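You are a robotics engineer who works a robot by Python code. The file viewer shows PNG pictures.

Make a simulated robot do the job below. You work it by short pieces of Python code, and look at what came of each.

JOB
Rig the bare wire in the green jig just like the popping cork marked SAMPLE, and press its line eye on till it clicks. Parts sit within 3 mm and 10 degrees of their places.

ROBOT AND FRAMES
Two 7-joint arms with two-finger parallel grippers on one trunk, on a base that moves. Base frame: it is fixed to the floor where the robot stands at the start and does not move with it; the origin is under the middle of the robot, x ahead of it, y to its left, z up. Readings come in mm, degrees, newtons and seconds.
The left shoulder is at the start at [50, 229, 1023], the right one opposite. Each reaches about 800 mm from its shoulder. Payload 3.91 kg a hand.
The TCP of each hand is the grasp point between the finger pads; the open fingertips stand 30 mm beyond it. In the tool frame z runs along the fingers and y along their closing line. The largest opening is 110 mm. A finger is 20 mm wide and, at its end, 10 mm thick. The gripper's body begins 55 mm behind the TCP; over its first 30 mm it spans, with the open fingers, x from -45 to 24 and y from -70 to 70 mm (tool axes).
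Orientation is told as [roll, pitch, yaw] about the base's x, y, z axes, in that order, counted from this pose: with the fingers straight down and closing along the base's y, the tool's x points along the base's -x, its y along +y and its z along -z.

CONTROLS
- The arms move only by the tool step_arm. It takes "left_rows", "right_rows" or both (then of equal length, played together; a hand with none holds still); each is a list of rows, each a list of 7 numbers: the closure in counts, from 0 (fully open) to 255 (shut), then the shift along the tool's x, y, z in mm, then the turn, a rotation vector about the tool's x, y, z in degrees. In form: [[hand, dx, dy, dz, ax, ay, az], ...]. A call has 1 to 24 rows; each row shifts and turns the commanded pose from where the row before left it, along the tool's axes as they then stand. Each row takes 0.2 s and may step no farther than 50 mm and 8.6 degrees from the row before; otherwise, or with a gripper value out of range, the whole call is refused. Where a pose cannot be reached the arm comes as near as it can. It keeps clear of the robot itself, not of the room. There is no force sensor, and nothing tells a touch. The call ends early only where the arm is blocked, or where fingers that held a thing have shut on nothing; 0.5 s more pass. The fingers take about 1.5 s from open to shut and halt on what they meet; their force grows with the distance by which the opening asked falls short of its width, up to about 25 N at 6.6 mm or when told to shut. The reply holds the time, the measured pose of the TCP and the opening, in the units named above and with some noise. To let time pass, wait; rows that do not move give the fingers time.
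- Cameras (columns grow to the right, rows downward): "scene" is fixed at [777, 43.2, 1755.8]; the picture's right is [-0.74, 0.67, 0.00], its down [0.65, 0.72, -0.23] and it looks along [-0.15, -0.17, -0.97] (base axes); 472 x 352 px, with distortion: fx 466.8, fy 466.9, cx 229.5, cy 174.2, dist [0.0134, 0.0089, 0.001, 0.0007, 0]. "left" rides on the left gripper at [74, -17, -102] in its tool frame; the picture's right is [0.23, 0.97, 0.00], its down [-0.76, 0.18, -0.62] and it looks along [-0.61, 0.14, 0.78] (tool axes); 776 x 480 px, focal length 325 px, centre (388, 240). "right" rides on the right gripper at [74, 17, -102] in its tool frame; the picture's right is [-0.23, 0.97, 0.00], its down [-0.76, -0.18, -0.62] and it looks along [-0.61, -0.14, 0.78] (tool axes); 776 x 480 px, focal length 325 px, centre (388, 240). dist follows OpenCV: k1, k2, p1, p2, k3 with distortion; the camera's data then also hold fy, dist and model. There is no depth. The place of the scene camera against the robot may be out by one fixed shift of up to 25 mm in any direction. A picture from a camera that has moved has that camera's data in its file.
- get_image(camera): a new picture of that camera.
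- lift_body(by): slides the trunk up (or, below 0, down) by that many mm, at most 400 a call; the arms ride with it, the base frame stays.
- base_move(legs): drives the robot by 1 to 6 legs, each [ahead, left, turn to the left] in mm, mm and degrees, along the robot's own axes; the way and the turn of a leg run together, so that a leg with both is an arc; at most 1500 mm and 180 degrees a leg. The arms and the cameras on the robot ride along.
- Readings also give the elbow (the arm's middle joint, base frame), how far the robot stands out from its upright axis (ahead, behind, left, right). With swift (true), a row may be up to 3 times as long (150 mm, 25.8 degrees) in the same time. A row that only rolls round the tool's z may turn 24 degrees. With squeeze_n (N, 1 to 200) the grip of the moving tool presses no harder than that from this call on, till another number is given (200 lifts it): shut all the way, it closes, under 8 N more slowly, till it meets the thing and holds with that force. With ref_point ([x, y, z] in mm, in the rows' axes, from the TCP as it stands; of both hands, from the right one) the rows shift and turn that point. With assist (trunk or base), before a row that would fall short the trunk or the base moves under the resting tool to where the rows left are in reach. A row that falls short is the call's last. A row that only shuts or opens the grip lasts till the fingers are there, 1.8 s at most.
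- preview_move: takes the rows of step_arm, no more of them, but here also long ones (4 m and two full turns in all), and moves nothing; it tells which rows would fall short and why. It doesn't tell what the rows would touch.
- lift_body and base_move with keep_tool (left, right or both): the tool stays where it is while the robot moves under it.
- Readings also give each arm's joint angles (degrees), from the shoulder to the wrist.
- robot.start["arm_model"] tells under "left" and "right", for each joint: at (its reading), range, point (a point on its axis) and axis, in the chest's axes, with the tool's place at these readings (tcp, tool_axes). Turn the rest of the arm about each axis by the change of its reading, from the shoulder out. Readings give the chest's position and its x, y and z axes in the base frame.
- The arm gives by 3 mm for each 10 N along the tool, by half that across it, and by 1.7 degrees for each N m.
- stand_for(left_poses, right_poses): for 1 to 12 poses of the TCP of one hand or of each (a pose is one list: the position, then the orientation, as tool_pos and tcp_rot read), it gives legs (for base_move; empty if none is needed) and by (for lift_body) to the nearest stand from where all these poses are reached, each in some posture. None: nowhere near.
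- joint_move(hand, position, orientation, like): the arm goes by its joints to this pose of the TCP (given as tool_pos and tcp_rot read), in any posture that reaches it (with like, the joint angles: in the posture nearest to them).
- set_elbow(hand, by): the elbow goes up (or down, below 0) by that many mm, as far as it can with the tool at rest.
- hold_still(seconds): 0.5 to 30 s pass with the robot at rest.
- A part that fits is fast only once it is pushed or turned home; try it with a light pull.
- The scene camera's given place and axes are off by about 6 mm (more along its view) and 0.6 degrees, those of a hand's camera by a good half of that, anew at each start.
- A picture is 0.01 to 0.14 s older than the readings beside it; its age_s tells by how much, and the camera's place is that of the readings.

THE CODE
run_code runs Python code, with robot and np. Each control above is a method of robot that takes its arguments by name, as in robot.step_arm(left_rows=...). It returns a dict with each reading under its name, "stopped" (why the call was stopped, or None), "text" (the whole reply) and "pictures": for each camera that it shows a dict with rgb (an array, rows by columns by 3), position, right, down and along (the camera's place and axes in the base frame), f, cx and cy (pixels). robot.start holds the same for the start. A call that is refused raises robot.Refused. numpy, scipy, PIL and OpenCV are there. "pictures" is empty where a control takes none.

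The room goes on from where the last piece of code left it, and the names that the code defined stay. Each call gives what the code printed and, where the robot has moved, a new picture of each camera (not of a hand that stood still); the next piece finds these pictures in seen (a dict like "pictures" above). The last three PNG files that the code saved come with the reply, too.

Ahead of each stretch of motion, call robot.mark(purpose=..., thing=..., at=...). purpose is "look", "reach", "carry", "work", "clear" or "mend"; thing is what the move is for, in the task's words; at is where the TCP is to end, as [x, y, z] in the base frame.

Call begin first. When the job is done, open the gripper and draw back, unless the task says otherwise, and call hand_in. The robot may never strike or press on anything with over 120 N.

Request:
begin()

```text
The code runs in /workdir/runs/start0.
t: 0.0
left_tool_pos: [467.1, 128.6, 1124.6]
left_tcp_rot: [0.0, 0.1, 0.0]
left_width: 110.0
left_joint angles: [122.1, 23.9, -85.1, 71.6, -65.8, 115.2, -125.5]
left_elbow: [293.7, 335.2, 1178.1]
right_tool_pos: [327.6, -128.3, 1115.2]
right_tcp_rot: [0.1, 0.0, -0.2]
right_width: 110.1
right_joint angles: [121.5, 34.8, -72.3, 103.6, -53.0, 115.2, -98.2]
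right_elbow: [273.8, -388.4, 1168.6]
trunk travel left (down, up): [-243.0, 260.0]
robot x, y, heading: [0.4, -1.2, 0.0]
stands out: [514.0, 295.0, 402.0, 456.0]
chest position: [0.1, 0.5, 1023.2]
chest axes: [[1.0, 0.0, 0.0], [0.0, 1.0, 0.0], [0.0, 0.0, 1.0]]
at 0 s; pictures: scene, right, left
```

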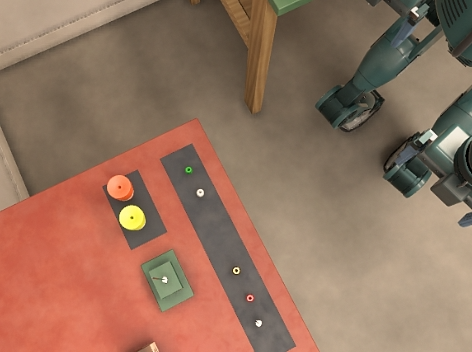

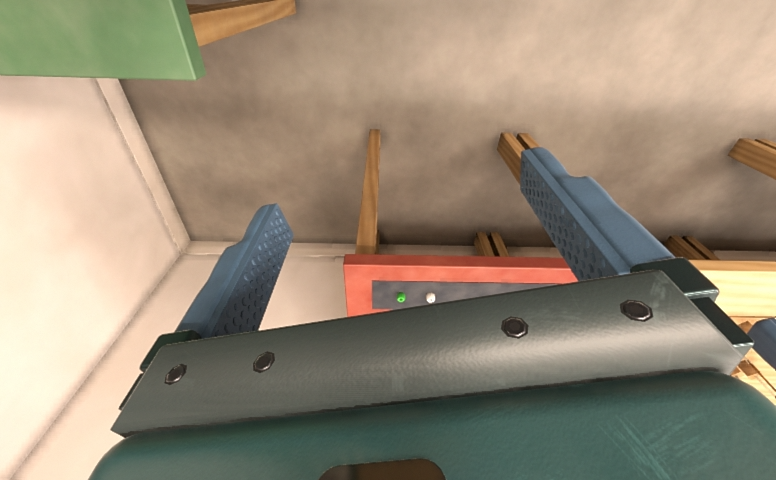

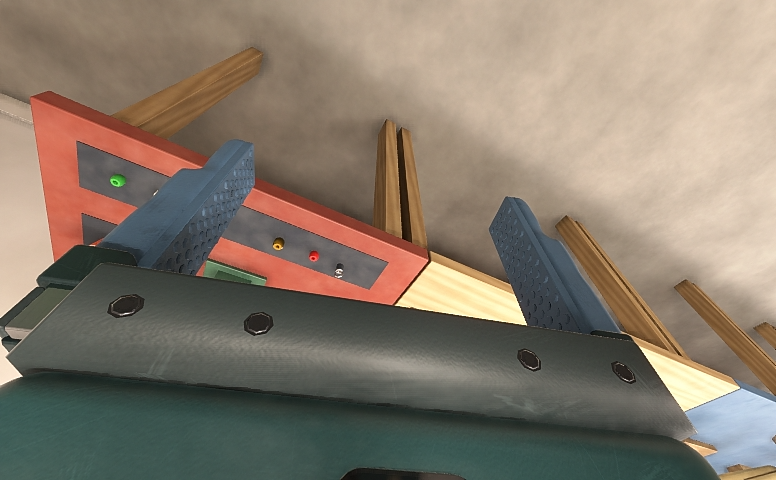

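```python
from PIL import Image
import cv2, json
S=robot.start
for k,v in S.items():
    if k not in('pictures','text'): print(k,v)
for c,p in S['pictures'].items():
    print(c,{k:v for k,v in p.items() if k!='rgb'})
def up(p,name,box=None,s=3):
    im=Image.fromarray(np.array(p['rgb'],dtype=np.uint8))
    if box: im=im.crop(box)
    im=im.resize((int(im.width*s),int(im.height*s)),Image.LANCZOS); im.save(name)
up(S['pictures']['scene'],'a.png',(70,110,330,352),5)
up(S['pictures']['left'],'b.png',(20,80,450,330),3)
```

```text
stopped None
t 0.0
left_tool_pos [467.1, 128.6, 1124.6]
left_tcp_rot [0.0, 0.1, 0.0]
left_width 110.0
left_joint angles [122.1, 23.9, -85.1, 71.6, -65.8, 115.2, -125.5]
left_elbow [293.7, 335.2, 1178.1]
right_tool_pos [327.6, -128.3, 1115.2]
right_tcp_rot [0.1, 0.0, -0.2]
right_width 110.1
right_joint angles [121.5, 34.8, -72.3, 103.6, -53.0, 115.2, -98.2]
right_elbow [273.8, -388.4, 1168.6]
trunk travel left (down, up) [-243.0, 260.0]
robot x, y, heading [0.4, -1.2, 0.0]
stands out [514.0, 295.0, 402.0, 456.0]
chest position [0.1, 0.5, 1023.2]
chest axes [[1.0, 0.0, 0.0], [0.0, 1.0, 0.0], [0.0, 0.0, 1.0]]
arm_model {'left': {'at': [122.1, 23.88, -85.09, 71.63, -65.81, 115.16, -125.45], 'range': [[-66.0, 170.0], [-23.0, 147.0], [-147.0, 147.0], [2.0, 144.0], [-164.0, 164.0], [-115.0, 115.0], [-172.0, 172.0]], 'point': [[50.0, 164.6, 0.0], [50.0, 229.0, 0.0], [122.0, 266.6, 45.2], [296.1, 336.3, 156.4], [359.3, 278.9, 204.6], [466.5, 128.6, 291.4], [466.5, 128.6, 236.4]], 'axis': [[0.0, -1.0, 0.0], [-0.5314, 0.0, 0.8471], [-0.7746, -0.4048, -0.4859], [0.5588, -0.0782, -0.8256], [-0.5252, 0.7371, -0.4253], [0.8144, 0.5803, -0.0001], [0.0, 0.0002, 1.0]], 'slides': [False, False, False, False, False, False, False], 'tcp': [466.5, 128.5, 101.4], 'tool_axes':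 [[-1.0, -0.0003, 0.0], [-0.0003, 1.0, -0.0002], [0.0, -0.0002, -1.0]]}, 'right': {'at': [121.5, 34.76, -72.31, 103.58, -52.97, 115.16, -98.2], 'range': [[-66.0, 170.0], [-23.0, 147.0], [-147.0, 147.0], [2.0, 144.0], [-164.0, 164.0], [-115.0, 115.0], [-172.0, 172.0]], 'point': [[50.0, -164.6, 0.0], [50.0, -229.0, 0.0], [115.1, -282.0, 39.9], [273.3, -390.1, 143.9], [300.9, -311.6, 195.8], [327.7, -129.1, 282.9], [327.7, -129.0, 227.9]], 'axis': [[0.0, -1.0, 0.0], [0.5225, 0.0, -0.8527], [0.7005, -0.5701, 0.4292], [-0.6455, -0.2497, 0.7218], [0.1314, 0.8947, 0.4269], [-0.9894, 0.1453, -0.0001], [0.0003, 0.0019, -1.0]], 'slides': [False, False, False, False, False, False, False], 'tcp': [327.8, -128.7, 92.9], 'tool_axes': [[-1.0, 0.0028, -0.0003], [0.0028, 1.0, 0.0019], [0.0003, 0.0019, -1.0]]}}
scene {'position': array([ 777. ,   43.2, 1755.8]), 'right': array([-0.7435,  0.6688,  0.    ]), 'down': array([ 0.6509,  0.7236, -0.2294]), 'along': array([-0.1534, -0.1706, -0.9733]), 'f': 466.8, 'cx': 229.5, 'cy': 174.2, 'fy': 466.9, 'dist': array([0.0134, 0.0089, 0.001 , 0.0007, 0.    ]), 'model': 'radial', 'age_s': 0.051}
right {'position': array([ 252.7, -112.9, 1216.3]), 'right': array([0.2302, 0.9731, 0.0015]), 'down': array([ 0.7609, -0.181 ,  0.6231]), 'along': array([ 0.6067, -0.1423, -0.7821]), 'f': 325.1, 'cx': 388.0, 'cy': 240.0, 'age_s': 0.047}
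left {'position': array([ 392.5,  112.2, 1226. ]), 'right': array([-2.277e-01,  9.738e-01,  5.000e-04]), 'down': array([0.7626, 0.178 , 0.6219]), 'along': array([ 0.6055,  0.1421, -0.7832]), 'f': 325.1, 'cx': 388.0, 'cy': 240.0, 'age_s': 0.019}
at 0 s; pictures: a.png, b.png
```

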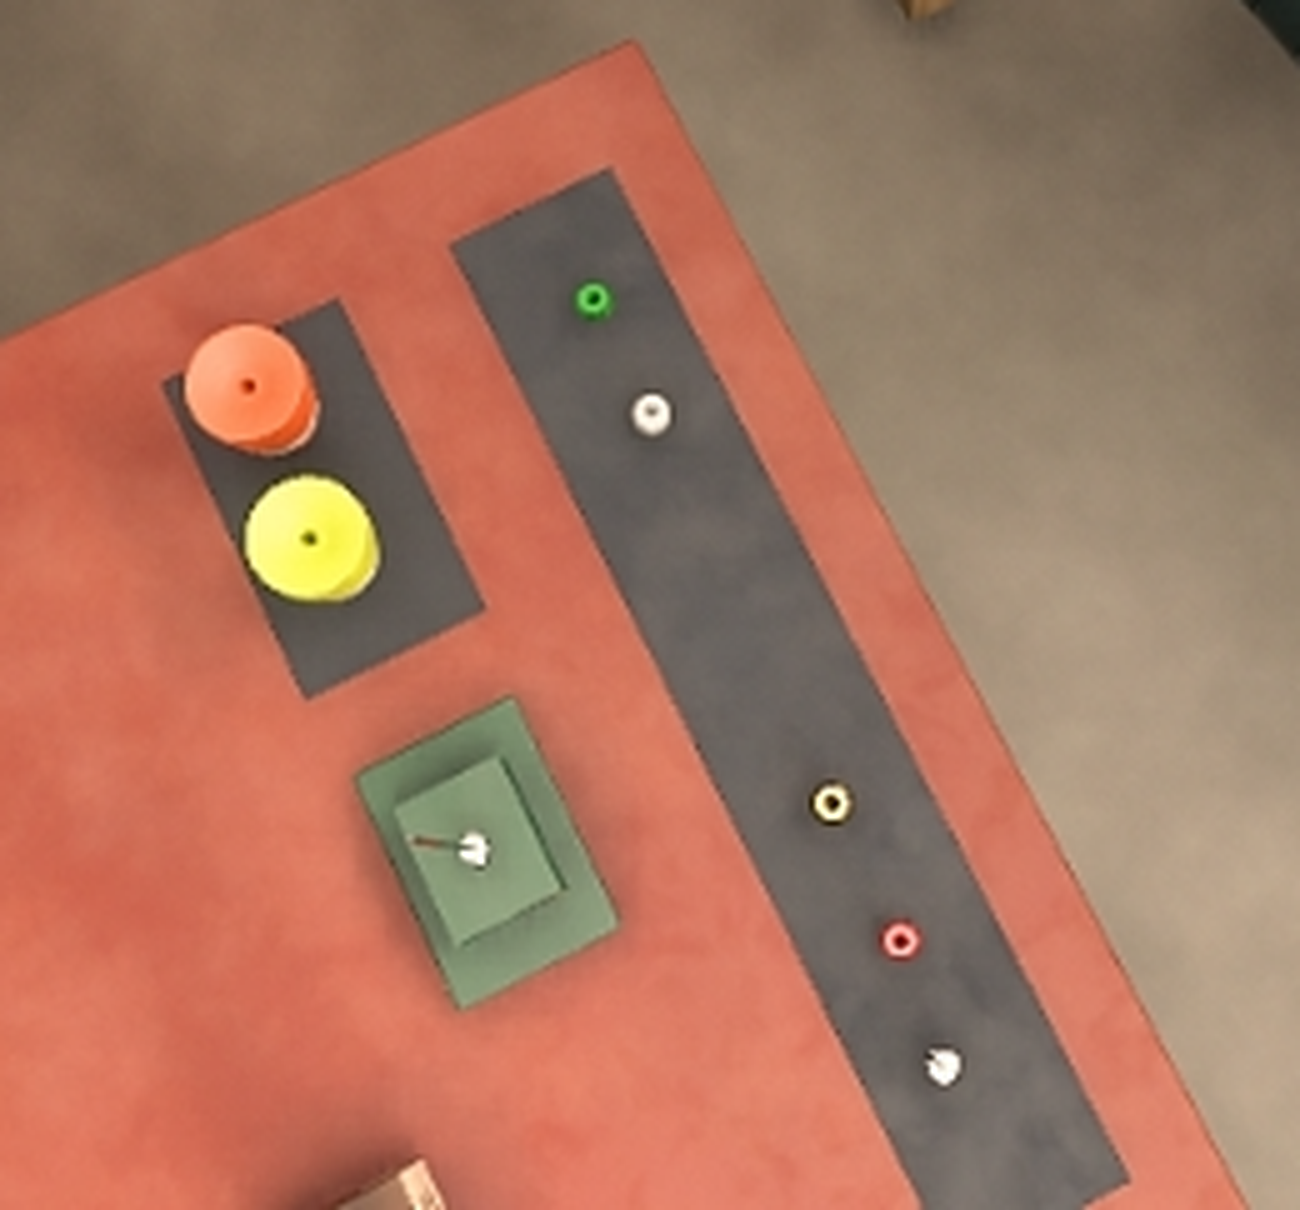

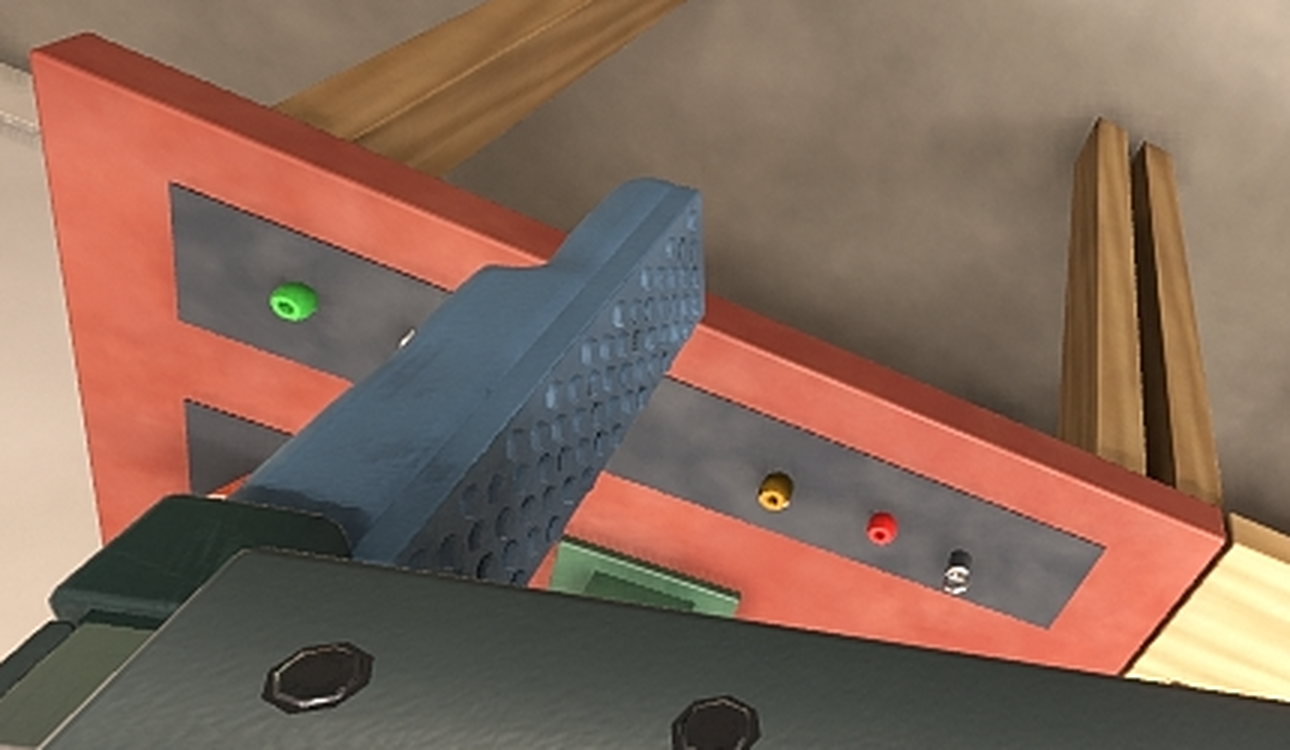

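```python
from scipy.spatial.transform import Rotation as Rot
np.set_printoptions(precision=1,suppress=True)
def ray(p,u,v):
    if 'dist' in p:
        K=np.array([[p['f'],0,p['cx']],[0,p['fy'],p['cy']],[0,0,1]])
        x,y=cv2.undistortPoints(np.array([[[u,v]]],float),K,np.array(p['dist']))[0,0]
    else: x,y=(u-p['cx'])/p['f'],(v-p['cy'])/p['f']
    d=x*np.array(p['right'])+y*np.array(p['down'])+np.array(p['along'])
    return np.array(p['position'],float),d/np.linalg.norm(d)
def tri(obs):
    A=np.zeros((3,3));b=np.zeros(3);R=[]
    for p,u,v in obs:
        o,d=ray(p,u,v);M=np.eye(3)-np.outer(d,d);A+=M;b+=M@o;R.append((o,M))
    X=np.linalg.solve(A,b)
    return X,[round(float(np.linalg.norm(M@(X-o))),1) for o,M in R]
def onz(p,u,v,z):
    o,d=ray(p,u,v);return o+d*(z-o[2])/d[2]
def proj(p,X):
    q=np.array(X,float)-p['position'];z=q@p['along']
    return np.array([p['cx']+p['f']*(q@p['right'])/z,p['cy']+p['f']*(q@p['down'])/z])
P0=S['pictures'];sc,L0,R0=P0['scene'],P0['left'],P0['right']
def s5(u,v):return (70+u/5-.4,110+v/5-.4)
def l3(u,v):return (20+u/3-.33,80+v/3-.33)
print('green',tri([(sc,*s5(593,300)),(L0,*l3(293,301))]),tri([(sc,*s5(593,300)),(R0,401,298)]),tri([(L0,*l3(293,301)),(R0,401,298)]))
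print('white',tri([(sc,*s5(651,413)),(R0,430.5,298)]))
print('gold',tri([(sc,*s5(831,802)),(L0,*l3(775,491))]))
print('red',tri([(sc,*s5(901,940)),(L0,*l3(881,528))]))
print('eye',tri([(sc,*s5(944,1066)),(L0,*l3(957,570))]))
print('corner',tri([(sc,*s5(635,40)),(L0,*l3(33,52))]))
print('mat corner',tri([(sc,*s5(612,168)),(L0,*l3(171,183))]),tri([(sc,*s5(1130,1182)),(L0,*l3(1105,547))]))
```

```text
green (array([ 683.2, -189.1,  830.4]), [7.5, 7.5]) (array([ 687.1, -187.4,  827.5]), [4.0, 4.0]) (array([ 673.3, -188.8,  840.7]), [0.2, 0.2])
white (array([ 700.7, -136.3,  826.3]), [4.1, 4.1])
gold (array([748. ,  24.1, 827.7]), [7.2, 7.2])
red (array([763.4,  80.5, 825.3]), [7.2, 7.2])
eye (array([782.9, 125.1, 827.6]), [7.2, 7.2])
corner (array([ 594.3, -264.1,  822.9]), [7.3, 7.3])
mat corner (array([ 639.1, -228.1,  824.7]), [7.8, 7.8]) (array([759.7, 205. , 812.8]), [6.7, 6.7])
at 0 s; pictures: none, as the robot has not moved
```

```python
for n,(u,v),z in [('wire base',(474,850),860),('wire top',(415,841),980),('jig c1',(514,697),835),('jig c2',(620,925),835),('jig c3',(462,1010),835),('jig c4',(355,778),835),('orange top',(248,385),890),('yellow top',(309,538),890),('sample',(420,1160),850),('corner',(635,40),825),('edge',(1250,1208),825),('edge2',(0,345),825)]:
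    print(n,onz(sc,*s5(u,v),z))
print(onz(L0,*l3(1226,540),832),onz(L0,*l3(33,52),832))
print('leg',onz(sc,254,112,0), onz(L0,258,50,0), onz(L0,392,122,0), onz(R0,375,130,0), onz(R0,295,8,0))
print('green table corner',tri([(sc,277,14),(R0,196,78)]))
up(sc,'a.png',None,3)
```

```text
wire base [861.7 -44.8 860. ]
wire top [862.7 -48.  980. ]
jig c1 [815.  -81.3 835. ]
jig c2 [840.6  11.3 835. ]
jig c3 [905.4  -5.2 835. ]
jig c4 [880.8 -98.9 835. ]
orange top [ 811.9 -230.3  890. ]
yellow top [ 831.6 -169.7  890. ]
sample [948.6  25.6 850. ]
corner [ 599.9 -257.5  825. ]
edge [732.6 246.1 825. ]
edge2 [ 879.2 -331.6  825. ]
[722.  256.8 832. ] [ 586.4 -262.9  832. ]
leg [ 257.1 -388.7    0. ] [ 660.7 -263.4    0. ] [788.5 220.9   0. ] [ 669.2 -259.8    0. ] [ 250.6 -401.8    0. ]
green table corner (array([ 289.6, -341. ,  800.3]), [9.3, 9.3])
at 0 s; pictures: a.png
```

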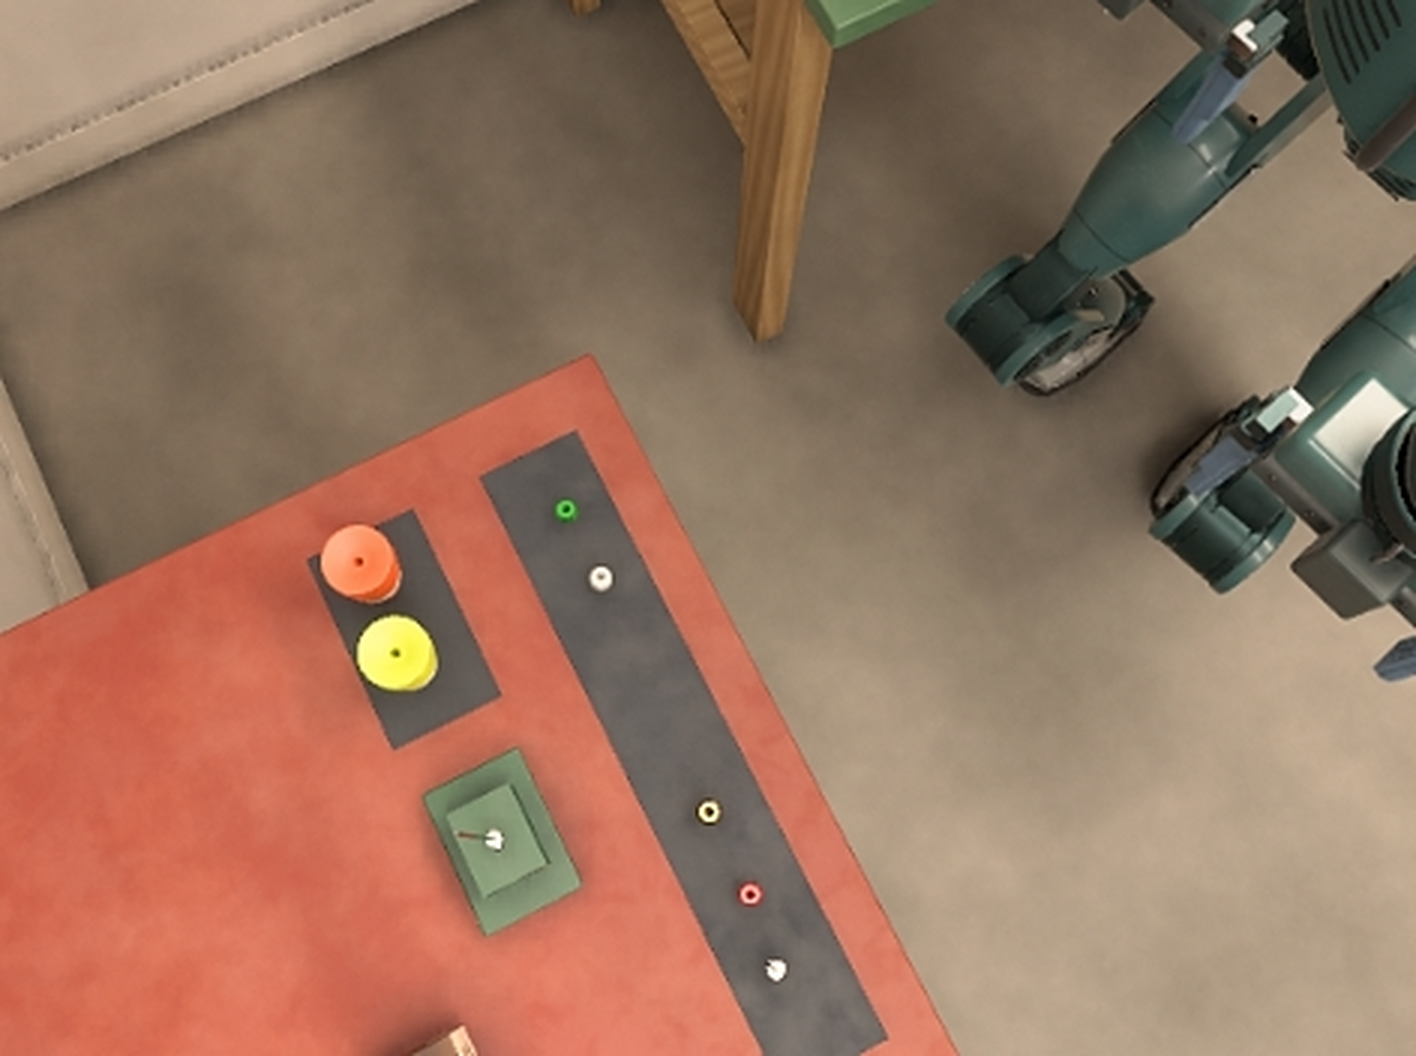

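```python
r=robot.get_image(camera='left')
print({k:v for k,v in r.items() if k not in('pictures',)})
def snap(cam,n=6):
    ps=[robot.get_image(camera=cam)['pictures'][cam] for i in range(n)]
    p=dict(ps[-1]);p['rgb']=np.mean([q['rgb'] for q in ps],0)
    for k in('position','right','down','along'): p[k]=np.mean([q[k] for q in ps],0)
    p['sd']=np.std([q['position'] for q in ps],0);p['cam']=cam
    return p
V={}
for c in('scene','left','right'):
    V[c+'0']=snap(c,8);print(c,V[c+'0']['position'],V[c+'0']['sd'].round(2).tolist())
up(V['left0'],'a.png',(130,120,290,290),6)
up(V['left0'],'b.png',(470,180,630,350),6)
up(V['scene0'],'c.png',(130,240,290,352),8)
```

```text
{'stopped': None, 'text': 'taken', 'taken': ''}
scene [ 777.    43.2 1755.8] [0.0, 0.0, 0.0]
left [ 392.5  112.2 1226. ] [0.0, 0.0, 0.0]
right [ 252.7 -112.9 1216.3] [0.0, 0.0, 0.0]
at 0 s; pictures: a.png, b.png, c.png
```

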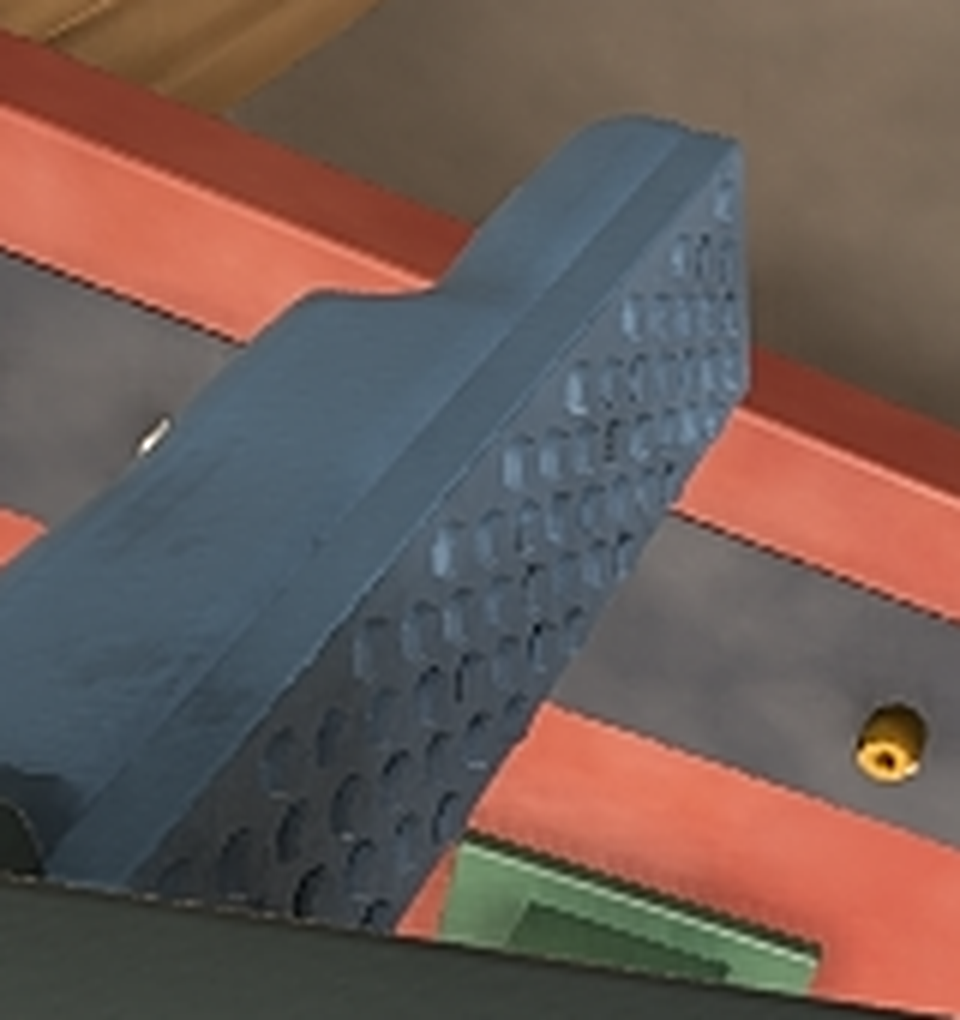

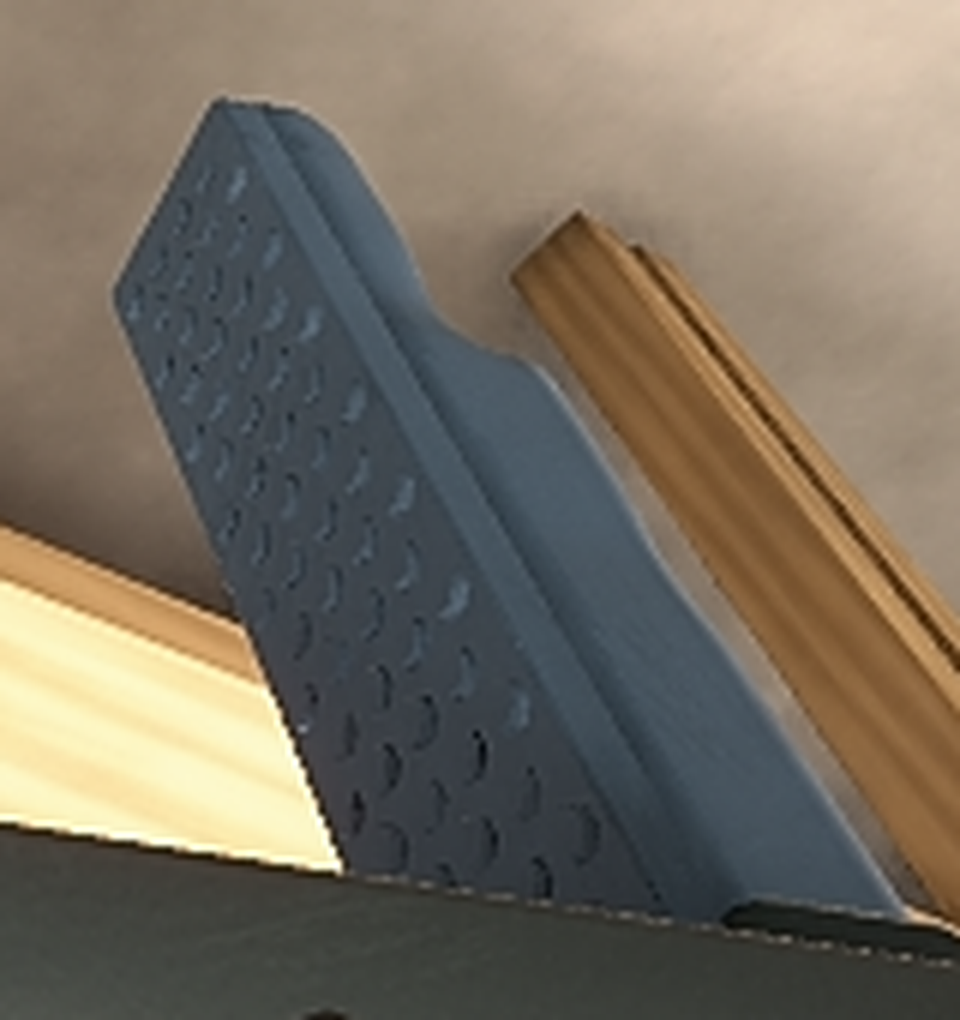

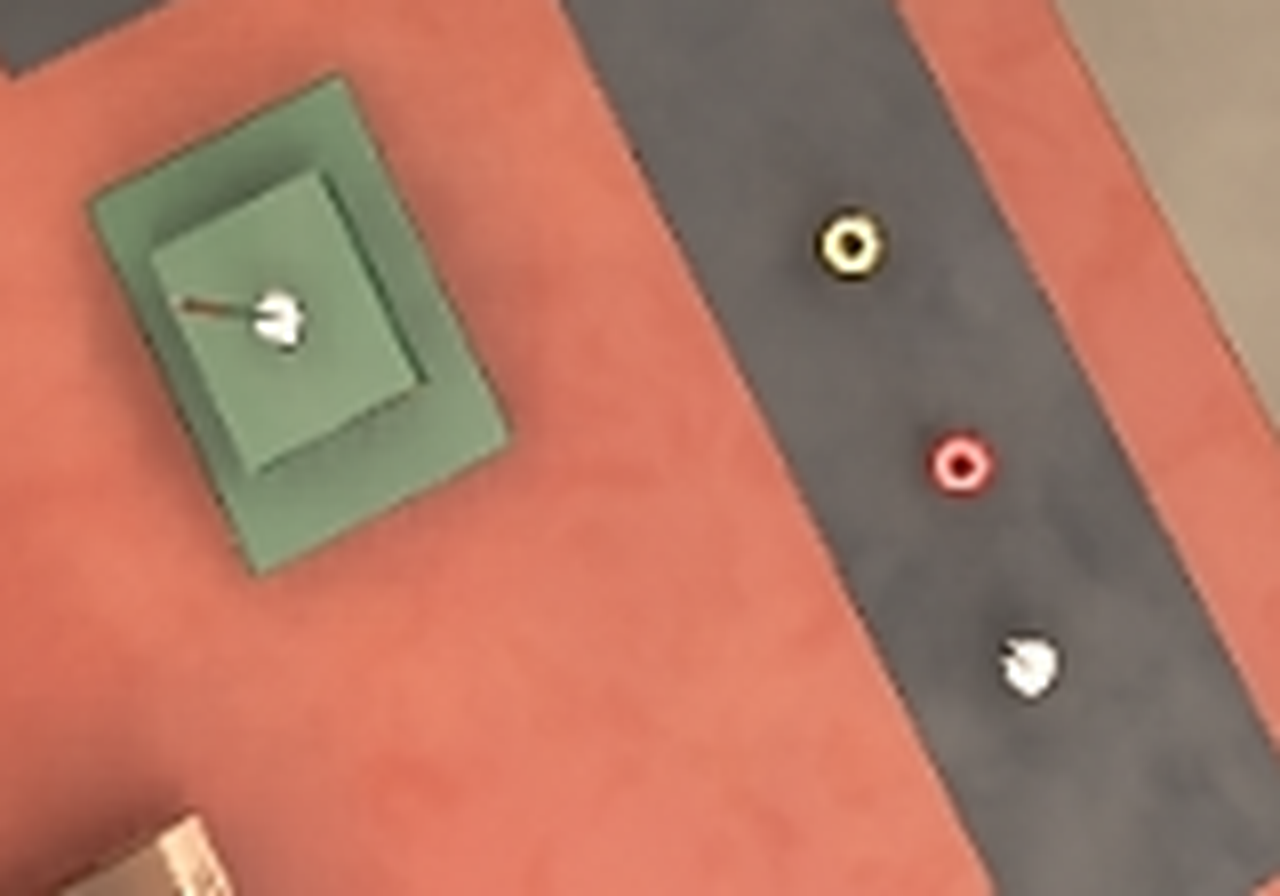

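```python
from scipy.optimize import least_squares
RR0=np.diag([-1.,1,-1])
def rpy2R(r):return Rot.from_euler('xyz',r,degrees=True).as_matrix()@RR0
def R2rpy(R):return Rot.from_matrix(R@RR0).as_euler('xyz',degrees=True)
AM=S['arm_model']
def fk(h,q):
    m=AM[h];R=np.eye(3);t=np.zeros(3);pts=[]
    for i in range(7):
        a=np.array(m['axis'][i]);p=np.array(m['point'][i]);pts.append(R@p+t)
        Ri=Rot.from_rotvec(a/np.linalg.norm(a)*np.radians(q[i]-m['at'][i])).as_matrix()
        t=R@(p-Ri@p)+t;R=R@Ri
    return R@np.array(m['tcp'])+t,R@np.array(m['tool_axes']).T,pts
def ik(h,P,R,q0,w=0.02):
    rg=np.array(AM[h]['range']);q0=np.clip(q0,rg[:,0]+1,rg[:,1]-1)
    def f(q):
        p,r,_=fk(h,q);return np.r_[p-P,3*np.degrees(Rot.from_matrix(r@R.T).as_rotvec()),w*(q-q0)]
    s=least_squares(f,q0,bounds=(rg[:,0],rg[:,1]));return s.x,np.linalg.norm(s.fun[:6])
psi=-14.8;Rb=Rot.from_euler('z',psi,degrees=True).as_matrix()
for base in ([245,106,1023],[270,100,1123]):
  print('base',base)
  base=np.array(base,float)
  for h,yaw,pts in(('left',-25,[(740,24,838),(775,125,840),(855,-45,880),(855,-45,1010)]),('right',25,[(676,-189,838),(805,-230,870),(855,-45,880),(855,-45,1050)])):
    q=np.array(AM[h]['at'])
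    for X in pts:
        R=rpy2R([0,-45,psi+yaw]);P=np.array(X)-R@np.array([5,0,25])
        q,e=ik(h,Rb.T@(P-base),Rb.T@R,q);print(h,X,q,round(e,1),fk(h,q)[2][3]+[0,0,base[2]])
Rl=rpy2R(S['left_tcp_rot']);Pl=np.array(S['left_tool_pos'])
for x in(10,-10):
  for y in(-55,55): print(x,y,proj(L0,Pl+Rl@[x,y,30]))
print([(130+740/6-.42,120+140/6-.42),(470+220/6-.42,180+97/6-.42),(130+750/6-.42,120+385/6-.42),(470+112/6-.42,180+297/6-.42)])
```

```text
base [245, 106, 1023]
left (740, 24, 838) [  88.1   38.   -93.8  120.4 -134.9   65.  -111.7] 0.0 [ 306.4  404.2 1013.4]
left (775, 125, 840) [  89.2   57.9  -94.7  123.4 -128.    54.  -126.5] 0.0 [ 231.8  481.  1018.9]
left (855, -45, 880) [  92.5   23.2  -91.3   86.8 -119.7   56.4 -131.4] 0.0 [ 342.7  332.6 1035.4]
left (855, -45, 1010) [ 103.5   20.7  -83.6   80.4 -106.5   66.8 -140.7] 0.0 [ 338.3  320.  1094.6]
right (676, -189, 838) [  87.4   63.4  -93.3  126.8 -127.7   53.3 -129. ] 0.0 [ 206.7 -497.2 1014.7]
right (805, -230, 870) [  89.9   48.4  -89.4   94.7 -109.8   49.3 -151.4] 0.0 [ 270.8 -447.5 1022.6]
right (855, -45, 880) [  91.6   20.   -90.    84.8 -120.9   57.7 -130.7] 0.0 [ 348.1 -316.  1031.5]
right (855, -45, 1050) [ 106.    15.7  -79.8   74.1 -105.1   71.1 -143.2] 0.0 [ 341.2 -293.8 1109.9]
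base [270, 100, 1123]
left (740, 24, 838) [  75.3   37.3 -100.3  120.2 -154.3   62.3 -103.9] 0.0 [ 299.2  401.2 1053.9]
left (775, 125, 840) [  78.    57.2 -103.   123.6 -150.7   47.8 -113.9] 0.0 [ 229.3  479.2 1080.4]
left (855, -45, 880) [  83.6   24.3  -97.2   91.3 -134.5   51.  -120.2] 0.0 [ 338.7  338.4 1088. ]
left (855, -45, 1010) [  95.7   25.1  -89.8   93.1 -118.3   60.8 -128.6] 0.0 [ 337.7  342.7 1151.7]
right (676, -189, 838) [  72.9   63.1  -98.6  126.5 -151.1   46.8 -117.8] 0.0 [ 200.  -496.6 1073.7]
right (805, -230, 870) [  81.7   50.2  -96.6   98.5 -124.9   39.1 -140.2] 0.0 [ 261.  -454.6 1090. ]
right (855, -45, 880) [  81.2   21.4  -94.1   89.4 -135.7   53.4 -121.2] 0.0 [ 342.2 -323.6 1076.4]
right (855, -45, 1050) [  96.5   21.3  -83.8   89.7 -116.4   66.6 -131.4] 0.0 [ 343.9 -323.3 1158.6]
10 -55 [263.3 146.3]
10 55 [505.  197.7]
-10 -55 [263.5 187.2]
-10 55 [487.4 231. ]
[(252.91333333333333, 142.91333333333336), (506.24666666666667, 195.74666666666667), (254.58, 183.7466666666667), (488.24666666666667, 229.08)]
at 0 s; pictures: none, as the robot has not moved
```

```python
LOG=[];ST=dict(S)
def upd(r):
    global ST
    ST=dict(ST);ST.update({k:v for k,v in r.items() if k!='pictures'});LOG.append(r)
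    return r
robot.mark(purpose='reach',thing='parts and green jig on the table',at=[735,110,1125])
r=upd(robot.base_move(legs=[[234,132,-14.8]]))
print(r['text'])
```

```text
t: 2.2
left_tool_pos: [734.2, 101.3, 1125.3]
left_tcp_rot: [0.0, -0.1, -15.2]
left_width: 110.0
left_joint angles: [122.1, 23.9, -85.1, 71.6, -65.8, 115.2, -125.4]
left_elbow: [626.4, 350.2, 1176.2]
right_tool_pos: [534.4, -111.1, 1116.9]
right_tcp_rot: [0.0, 0.0, -15.4]
right_width: 110.1
right_joint angles: [121.5, 34.7, -72.3, 103.6, -53.0, 115.2, -98.2]
right_elbow: [411.1, -347.4, 1167.7]
trunk travel left (down, up): [-243.0, 260.0]
robot x, y, heading: [252.5, 98.6, -15.3]
stands out: [514.0, 295.0, 402.0, 456.0]
chest position: [251.4, 100.1, 1022.5]
chest axes: [[0.9648, -0.2631, -0.0001], [0.2631, 0.9648, -0.0001], [0.0002, 0.0, 1.0]]
at 2 s; pictures: scene, right, left
```

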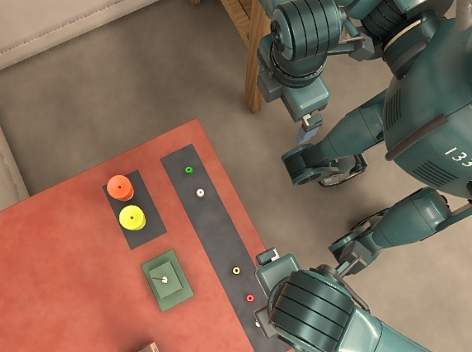

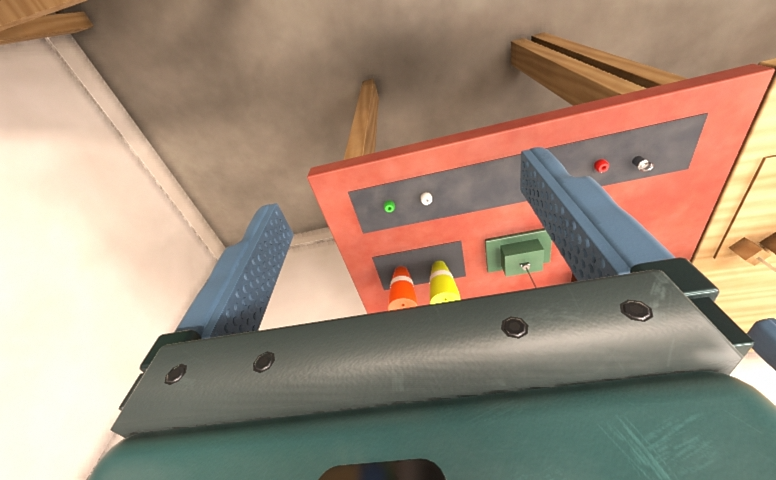

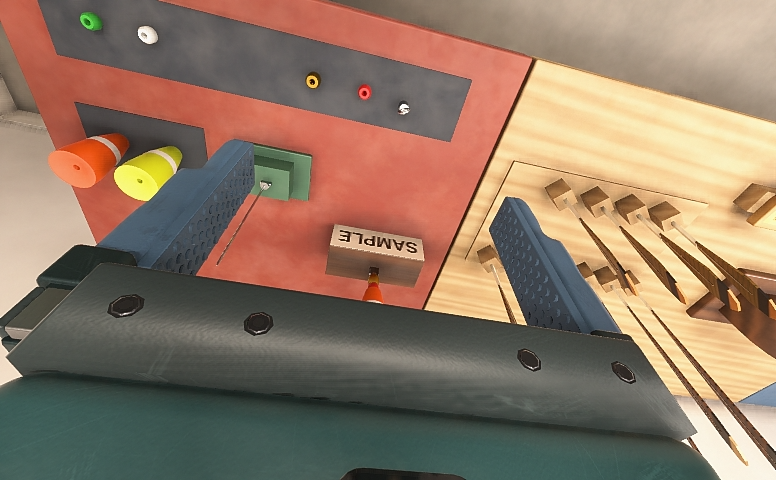

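```python
def upr(p,name,box=None,s=3):
    im=Image.fromarray(np.array(p['rgb'],dtype=np.uint8))
    if box: im=im.crop(box)
    im=im.resize((int(im.width*s),int(im.height*s)),Image.LANCZOS).rotate(180); im.save(name)
for c in('scene','left','right'):
    V[c+'1']=snap(c,6);print(c,V[c+'1']['position'],V[c+'1']['sd'].round(2).tolist(),seen[c]['position'],r['pictures'].get(c,{}).get('position'))
upr(V['left1'],'a.png',(310,210,440,315),8)
upr(V['left1'],'b.png',(30,0,430,280),3)
upr(V['right1'],'c.png',(360,130,680,320),4)
for h in('left','right'):
    R=rpy2R(ST[h+'_tcp_rot']);P=np.array(ST[h+'_tool_pos']);p=V[h+'1']
    print(h,(R.T@(p['position']-P)).round(2).tolist(),(R.T@p['along']).round(4).tolist(),(R.T@p['right']).round(4).tolist())
    R=rpy2R(S[h+'_tcp_rot']);P=np.array(S[h+'_tool_pos']);p=V[h+'0']
    print(h,(R.T@(p['position']-P)).round(2).tolist(),(R.T@p['along']).round(4).tolist(),(R.T@p['right']).round(4).tolist())
```

```text
scene [ 777.    43.2 1755.8] [0.0, 0.0, 0.0] [ 777.    43.2 1755.8] None
left [ 659.7  104.6 1225.3] [0.0, 0.0, 0.0] [ 659.7  104.6 1225.3] None
right [ 466.6  -75.4 1217.9] [0.0, 0.0, 0.0] [ 466.6  -75.4 1217.9] None
left [72.58, -16.35, -100.13] [-0.6053, 0.1399, 0.7837] [0.2263, 0.974, 0.0009]
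left [74.78, -16.4, -101.27] [-0.6069, 0.1421, 0.7821] [0.2277, 0.9738, -0.0001]
right [74.85, 16.41, -101.0] [-0.6069, -0.1408, 0.7823] [-0.2278, 0.9737, -0.0014]
right [74.95, 15.31, -101.07] [-0.6072, -0.1415, 0.7819] [-0.2268, 0.9739, 0.0002]
at 2 s; pictures: a.png, b.png, c.png
```

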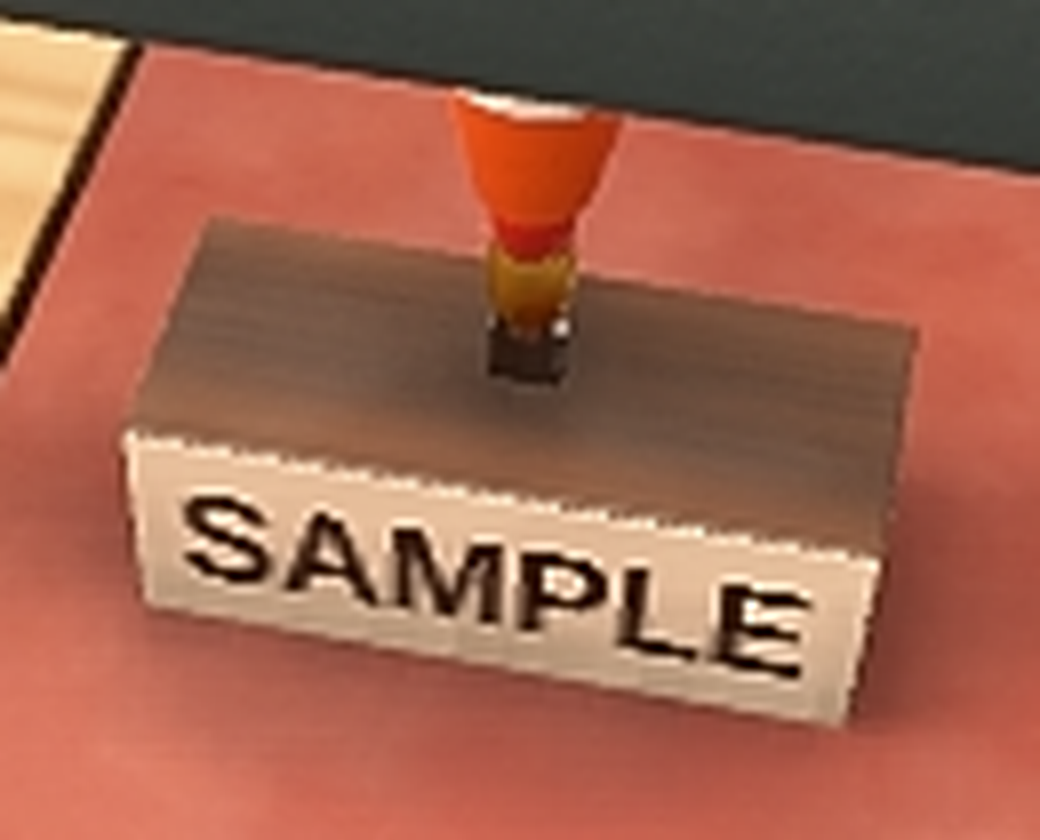

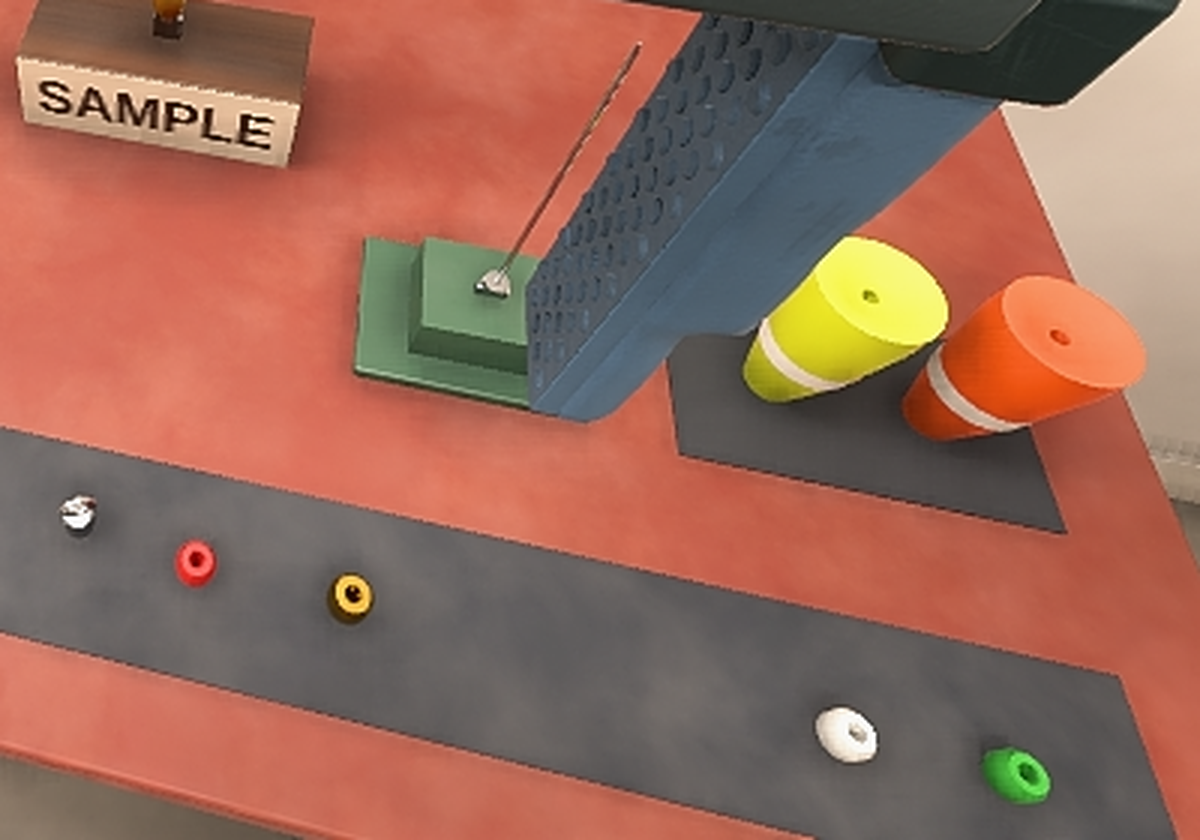

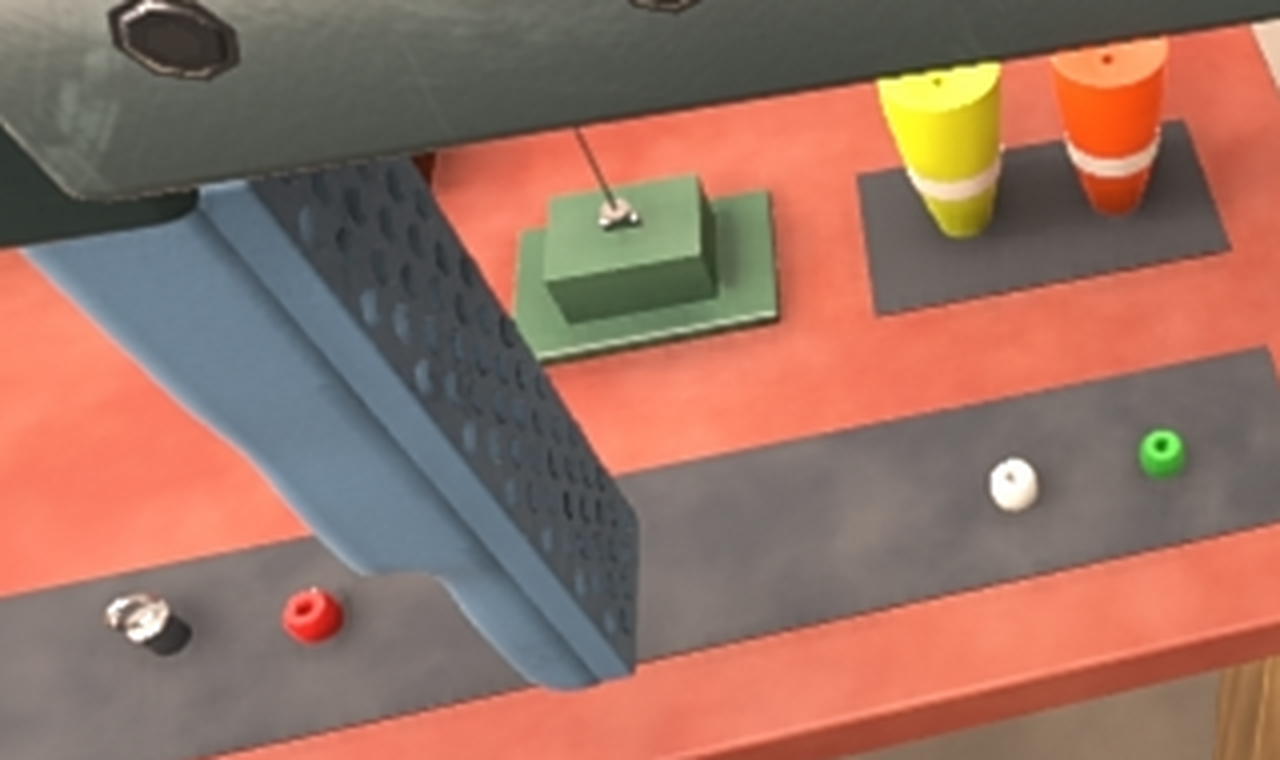

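```python
def rr(box,s,u,v): # from rotated enlarged picture to source pixel (pixel-index convention)
    return (box[2]-u/s-.5,box[3]-v/s-.5)
def nn(box,s,u,v): return (box[0]+u/s-.5,box[1]+v/s-.5)
def tiles(items,name,half=12,s=12,cols=5):
    # items: (view,label,u,v)
    ims=[]
    for vn,lab,u,v in items:
        im=np.array(V[vn]['rgb'],np.float32);N=2*half*s
        M=np.array([[1/s,0,u-(N/2)/s],[0,1/s,v-(N/2)/s]])
        t=cv2.warpAffine(im,M,(N,N),flags=cv2.INTER_CUBIC|cv2.WARP_INVERSE_MAP).clip(0,255).astype(np.uint8)
        cv2.drawMarker(t,(N//2,N//2),(0,255,255),cv2.MARKER_CROSS,12,1)
        cv2.putText(t,vn+' '+lab,(3,14),0,.5,(255,255,255),1);cv2.rectangle(t,(0,0),(N-1,N-1),(0,0,0),1);ims.append(t)
    while len(ims)%cols: ims.append(np.zeros_like(ims[0]))
    Image.fromarray(np.vstack([np.hstack(ims[i:i+cols]) for i in range(0,len(ims),cols)])).save(name)
O={}
b=(70,110,330,352)
for n,uv in dict(green=(593,299),white=(651,412),brass=(832,802),red=(901,940),m1=(612,168),m2=(1130,1182),m4=(450,244),f1=(339,297),f2=(486,607),f3=(306,699),f4=(162,381),orange=(248,385),yellow=(309,538),tip=(415,841),j2=(620,925),j3=(462,1010),j1=(514,697)).items(): O['scene0',n]=nn(b,5,*uv)
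b=(30,0,430,280)
for n,uv in dict(green=(1027,773),white=(857,733),brass=(353,594),red=(196,558),m4=(1119,675),f1=(1067,533),f2=(678,453),orange=(1060,336),yellow=(871,296),tip=(639,44),j2=(354,369),j3=(365,238)).items(): O['left1',n]=rr(b,3,*uv)
O['left1','m2']=(471,79);O['left1','m3']=(450.5,141)
b=(360,130,680,320)
for n,uv in dict(green=(1161,444),white=(1010,476),red=(304,607),m4=(1266,347),f1=(1229,249),f2=(876,315),f3=(857,175),f4=(1184,120),orange=(1107,59),yellow=(937,81),j1=(778,313)).items(): O['right1',n]=rr(b,4,*uv)
O['right1','m1']=(348,192);O['right1','m2']=(707.5,113);O['right1','m3']=(688,169.5)
b=(20,80,450,330)
for n,uv in dict(green=(285,306),brass=(773,497),red=(880,533),m1=(171,183),m2=(1105,547),m3=(1046,628),m4=(178,319),f1=(186,399)).items(): O['left0',n]=nn(b,3,*uv)
O['right0','m1']=(372,280)
it=[(v,n,*uv) for (v,n),uv in O.items()]
tiles(it[:30],'a.png',10,12,6);tiles(it[30:],'b.png',10,12,6)
```

```text
at 2 s; pictures: a.png, b.png
```

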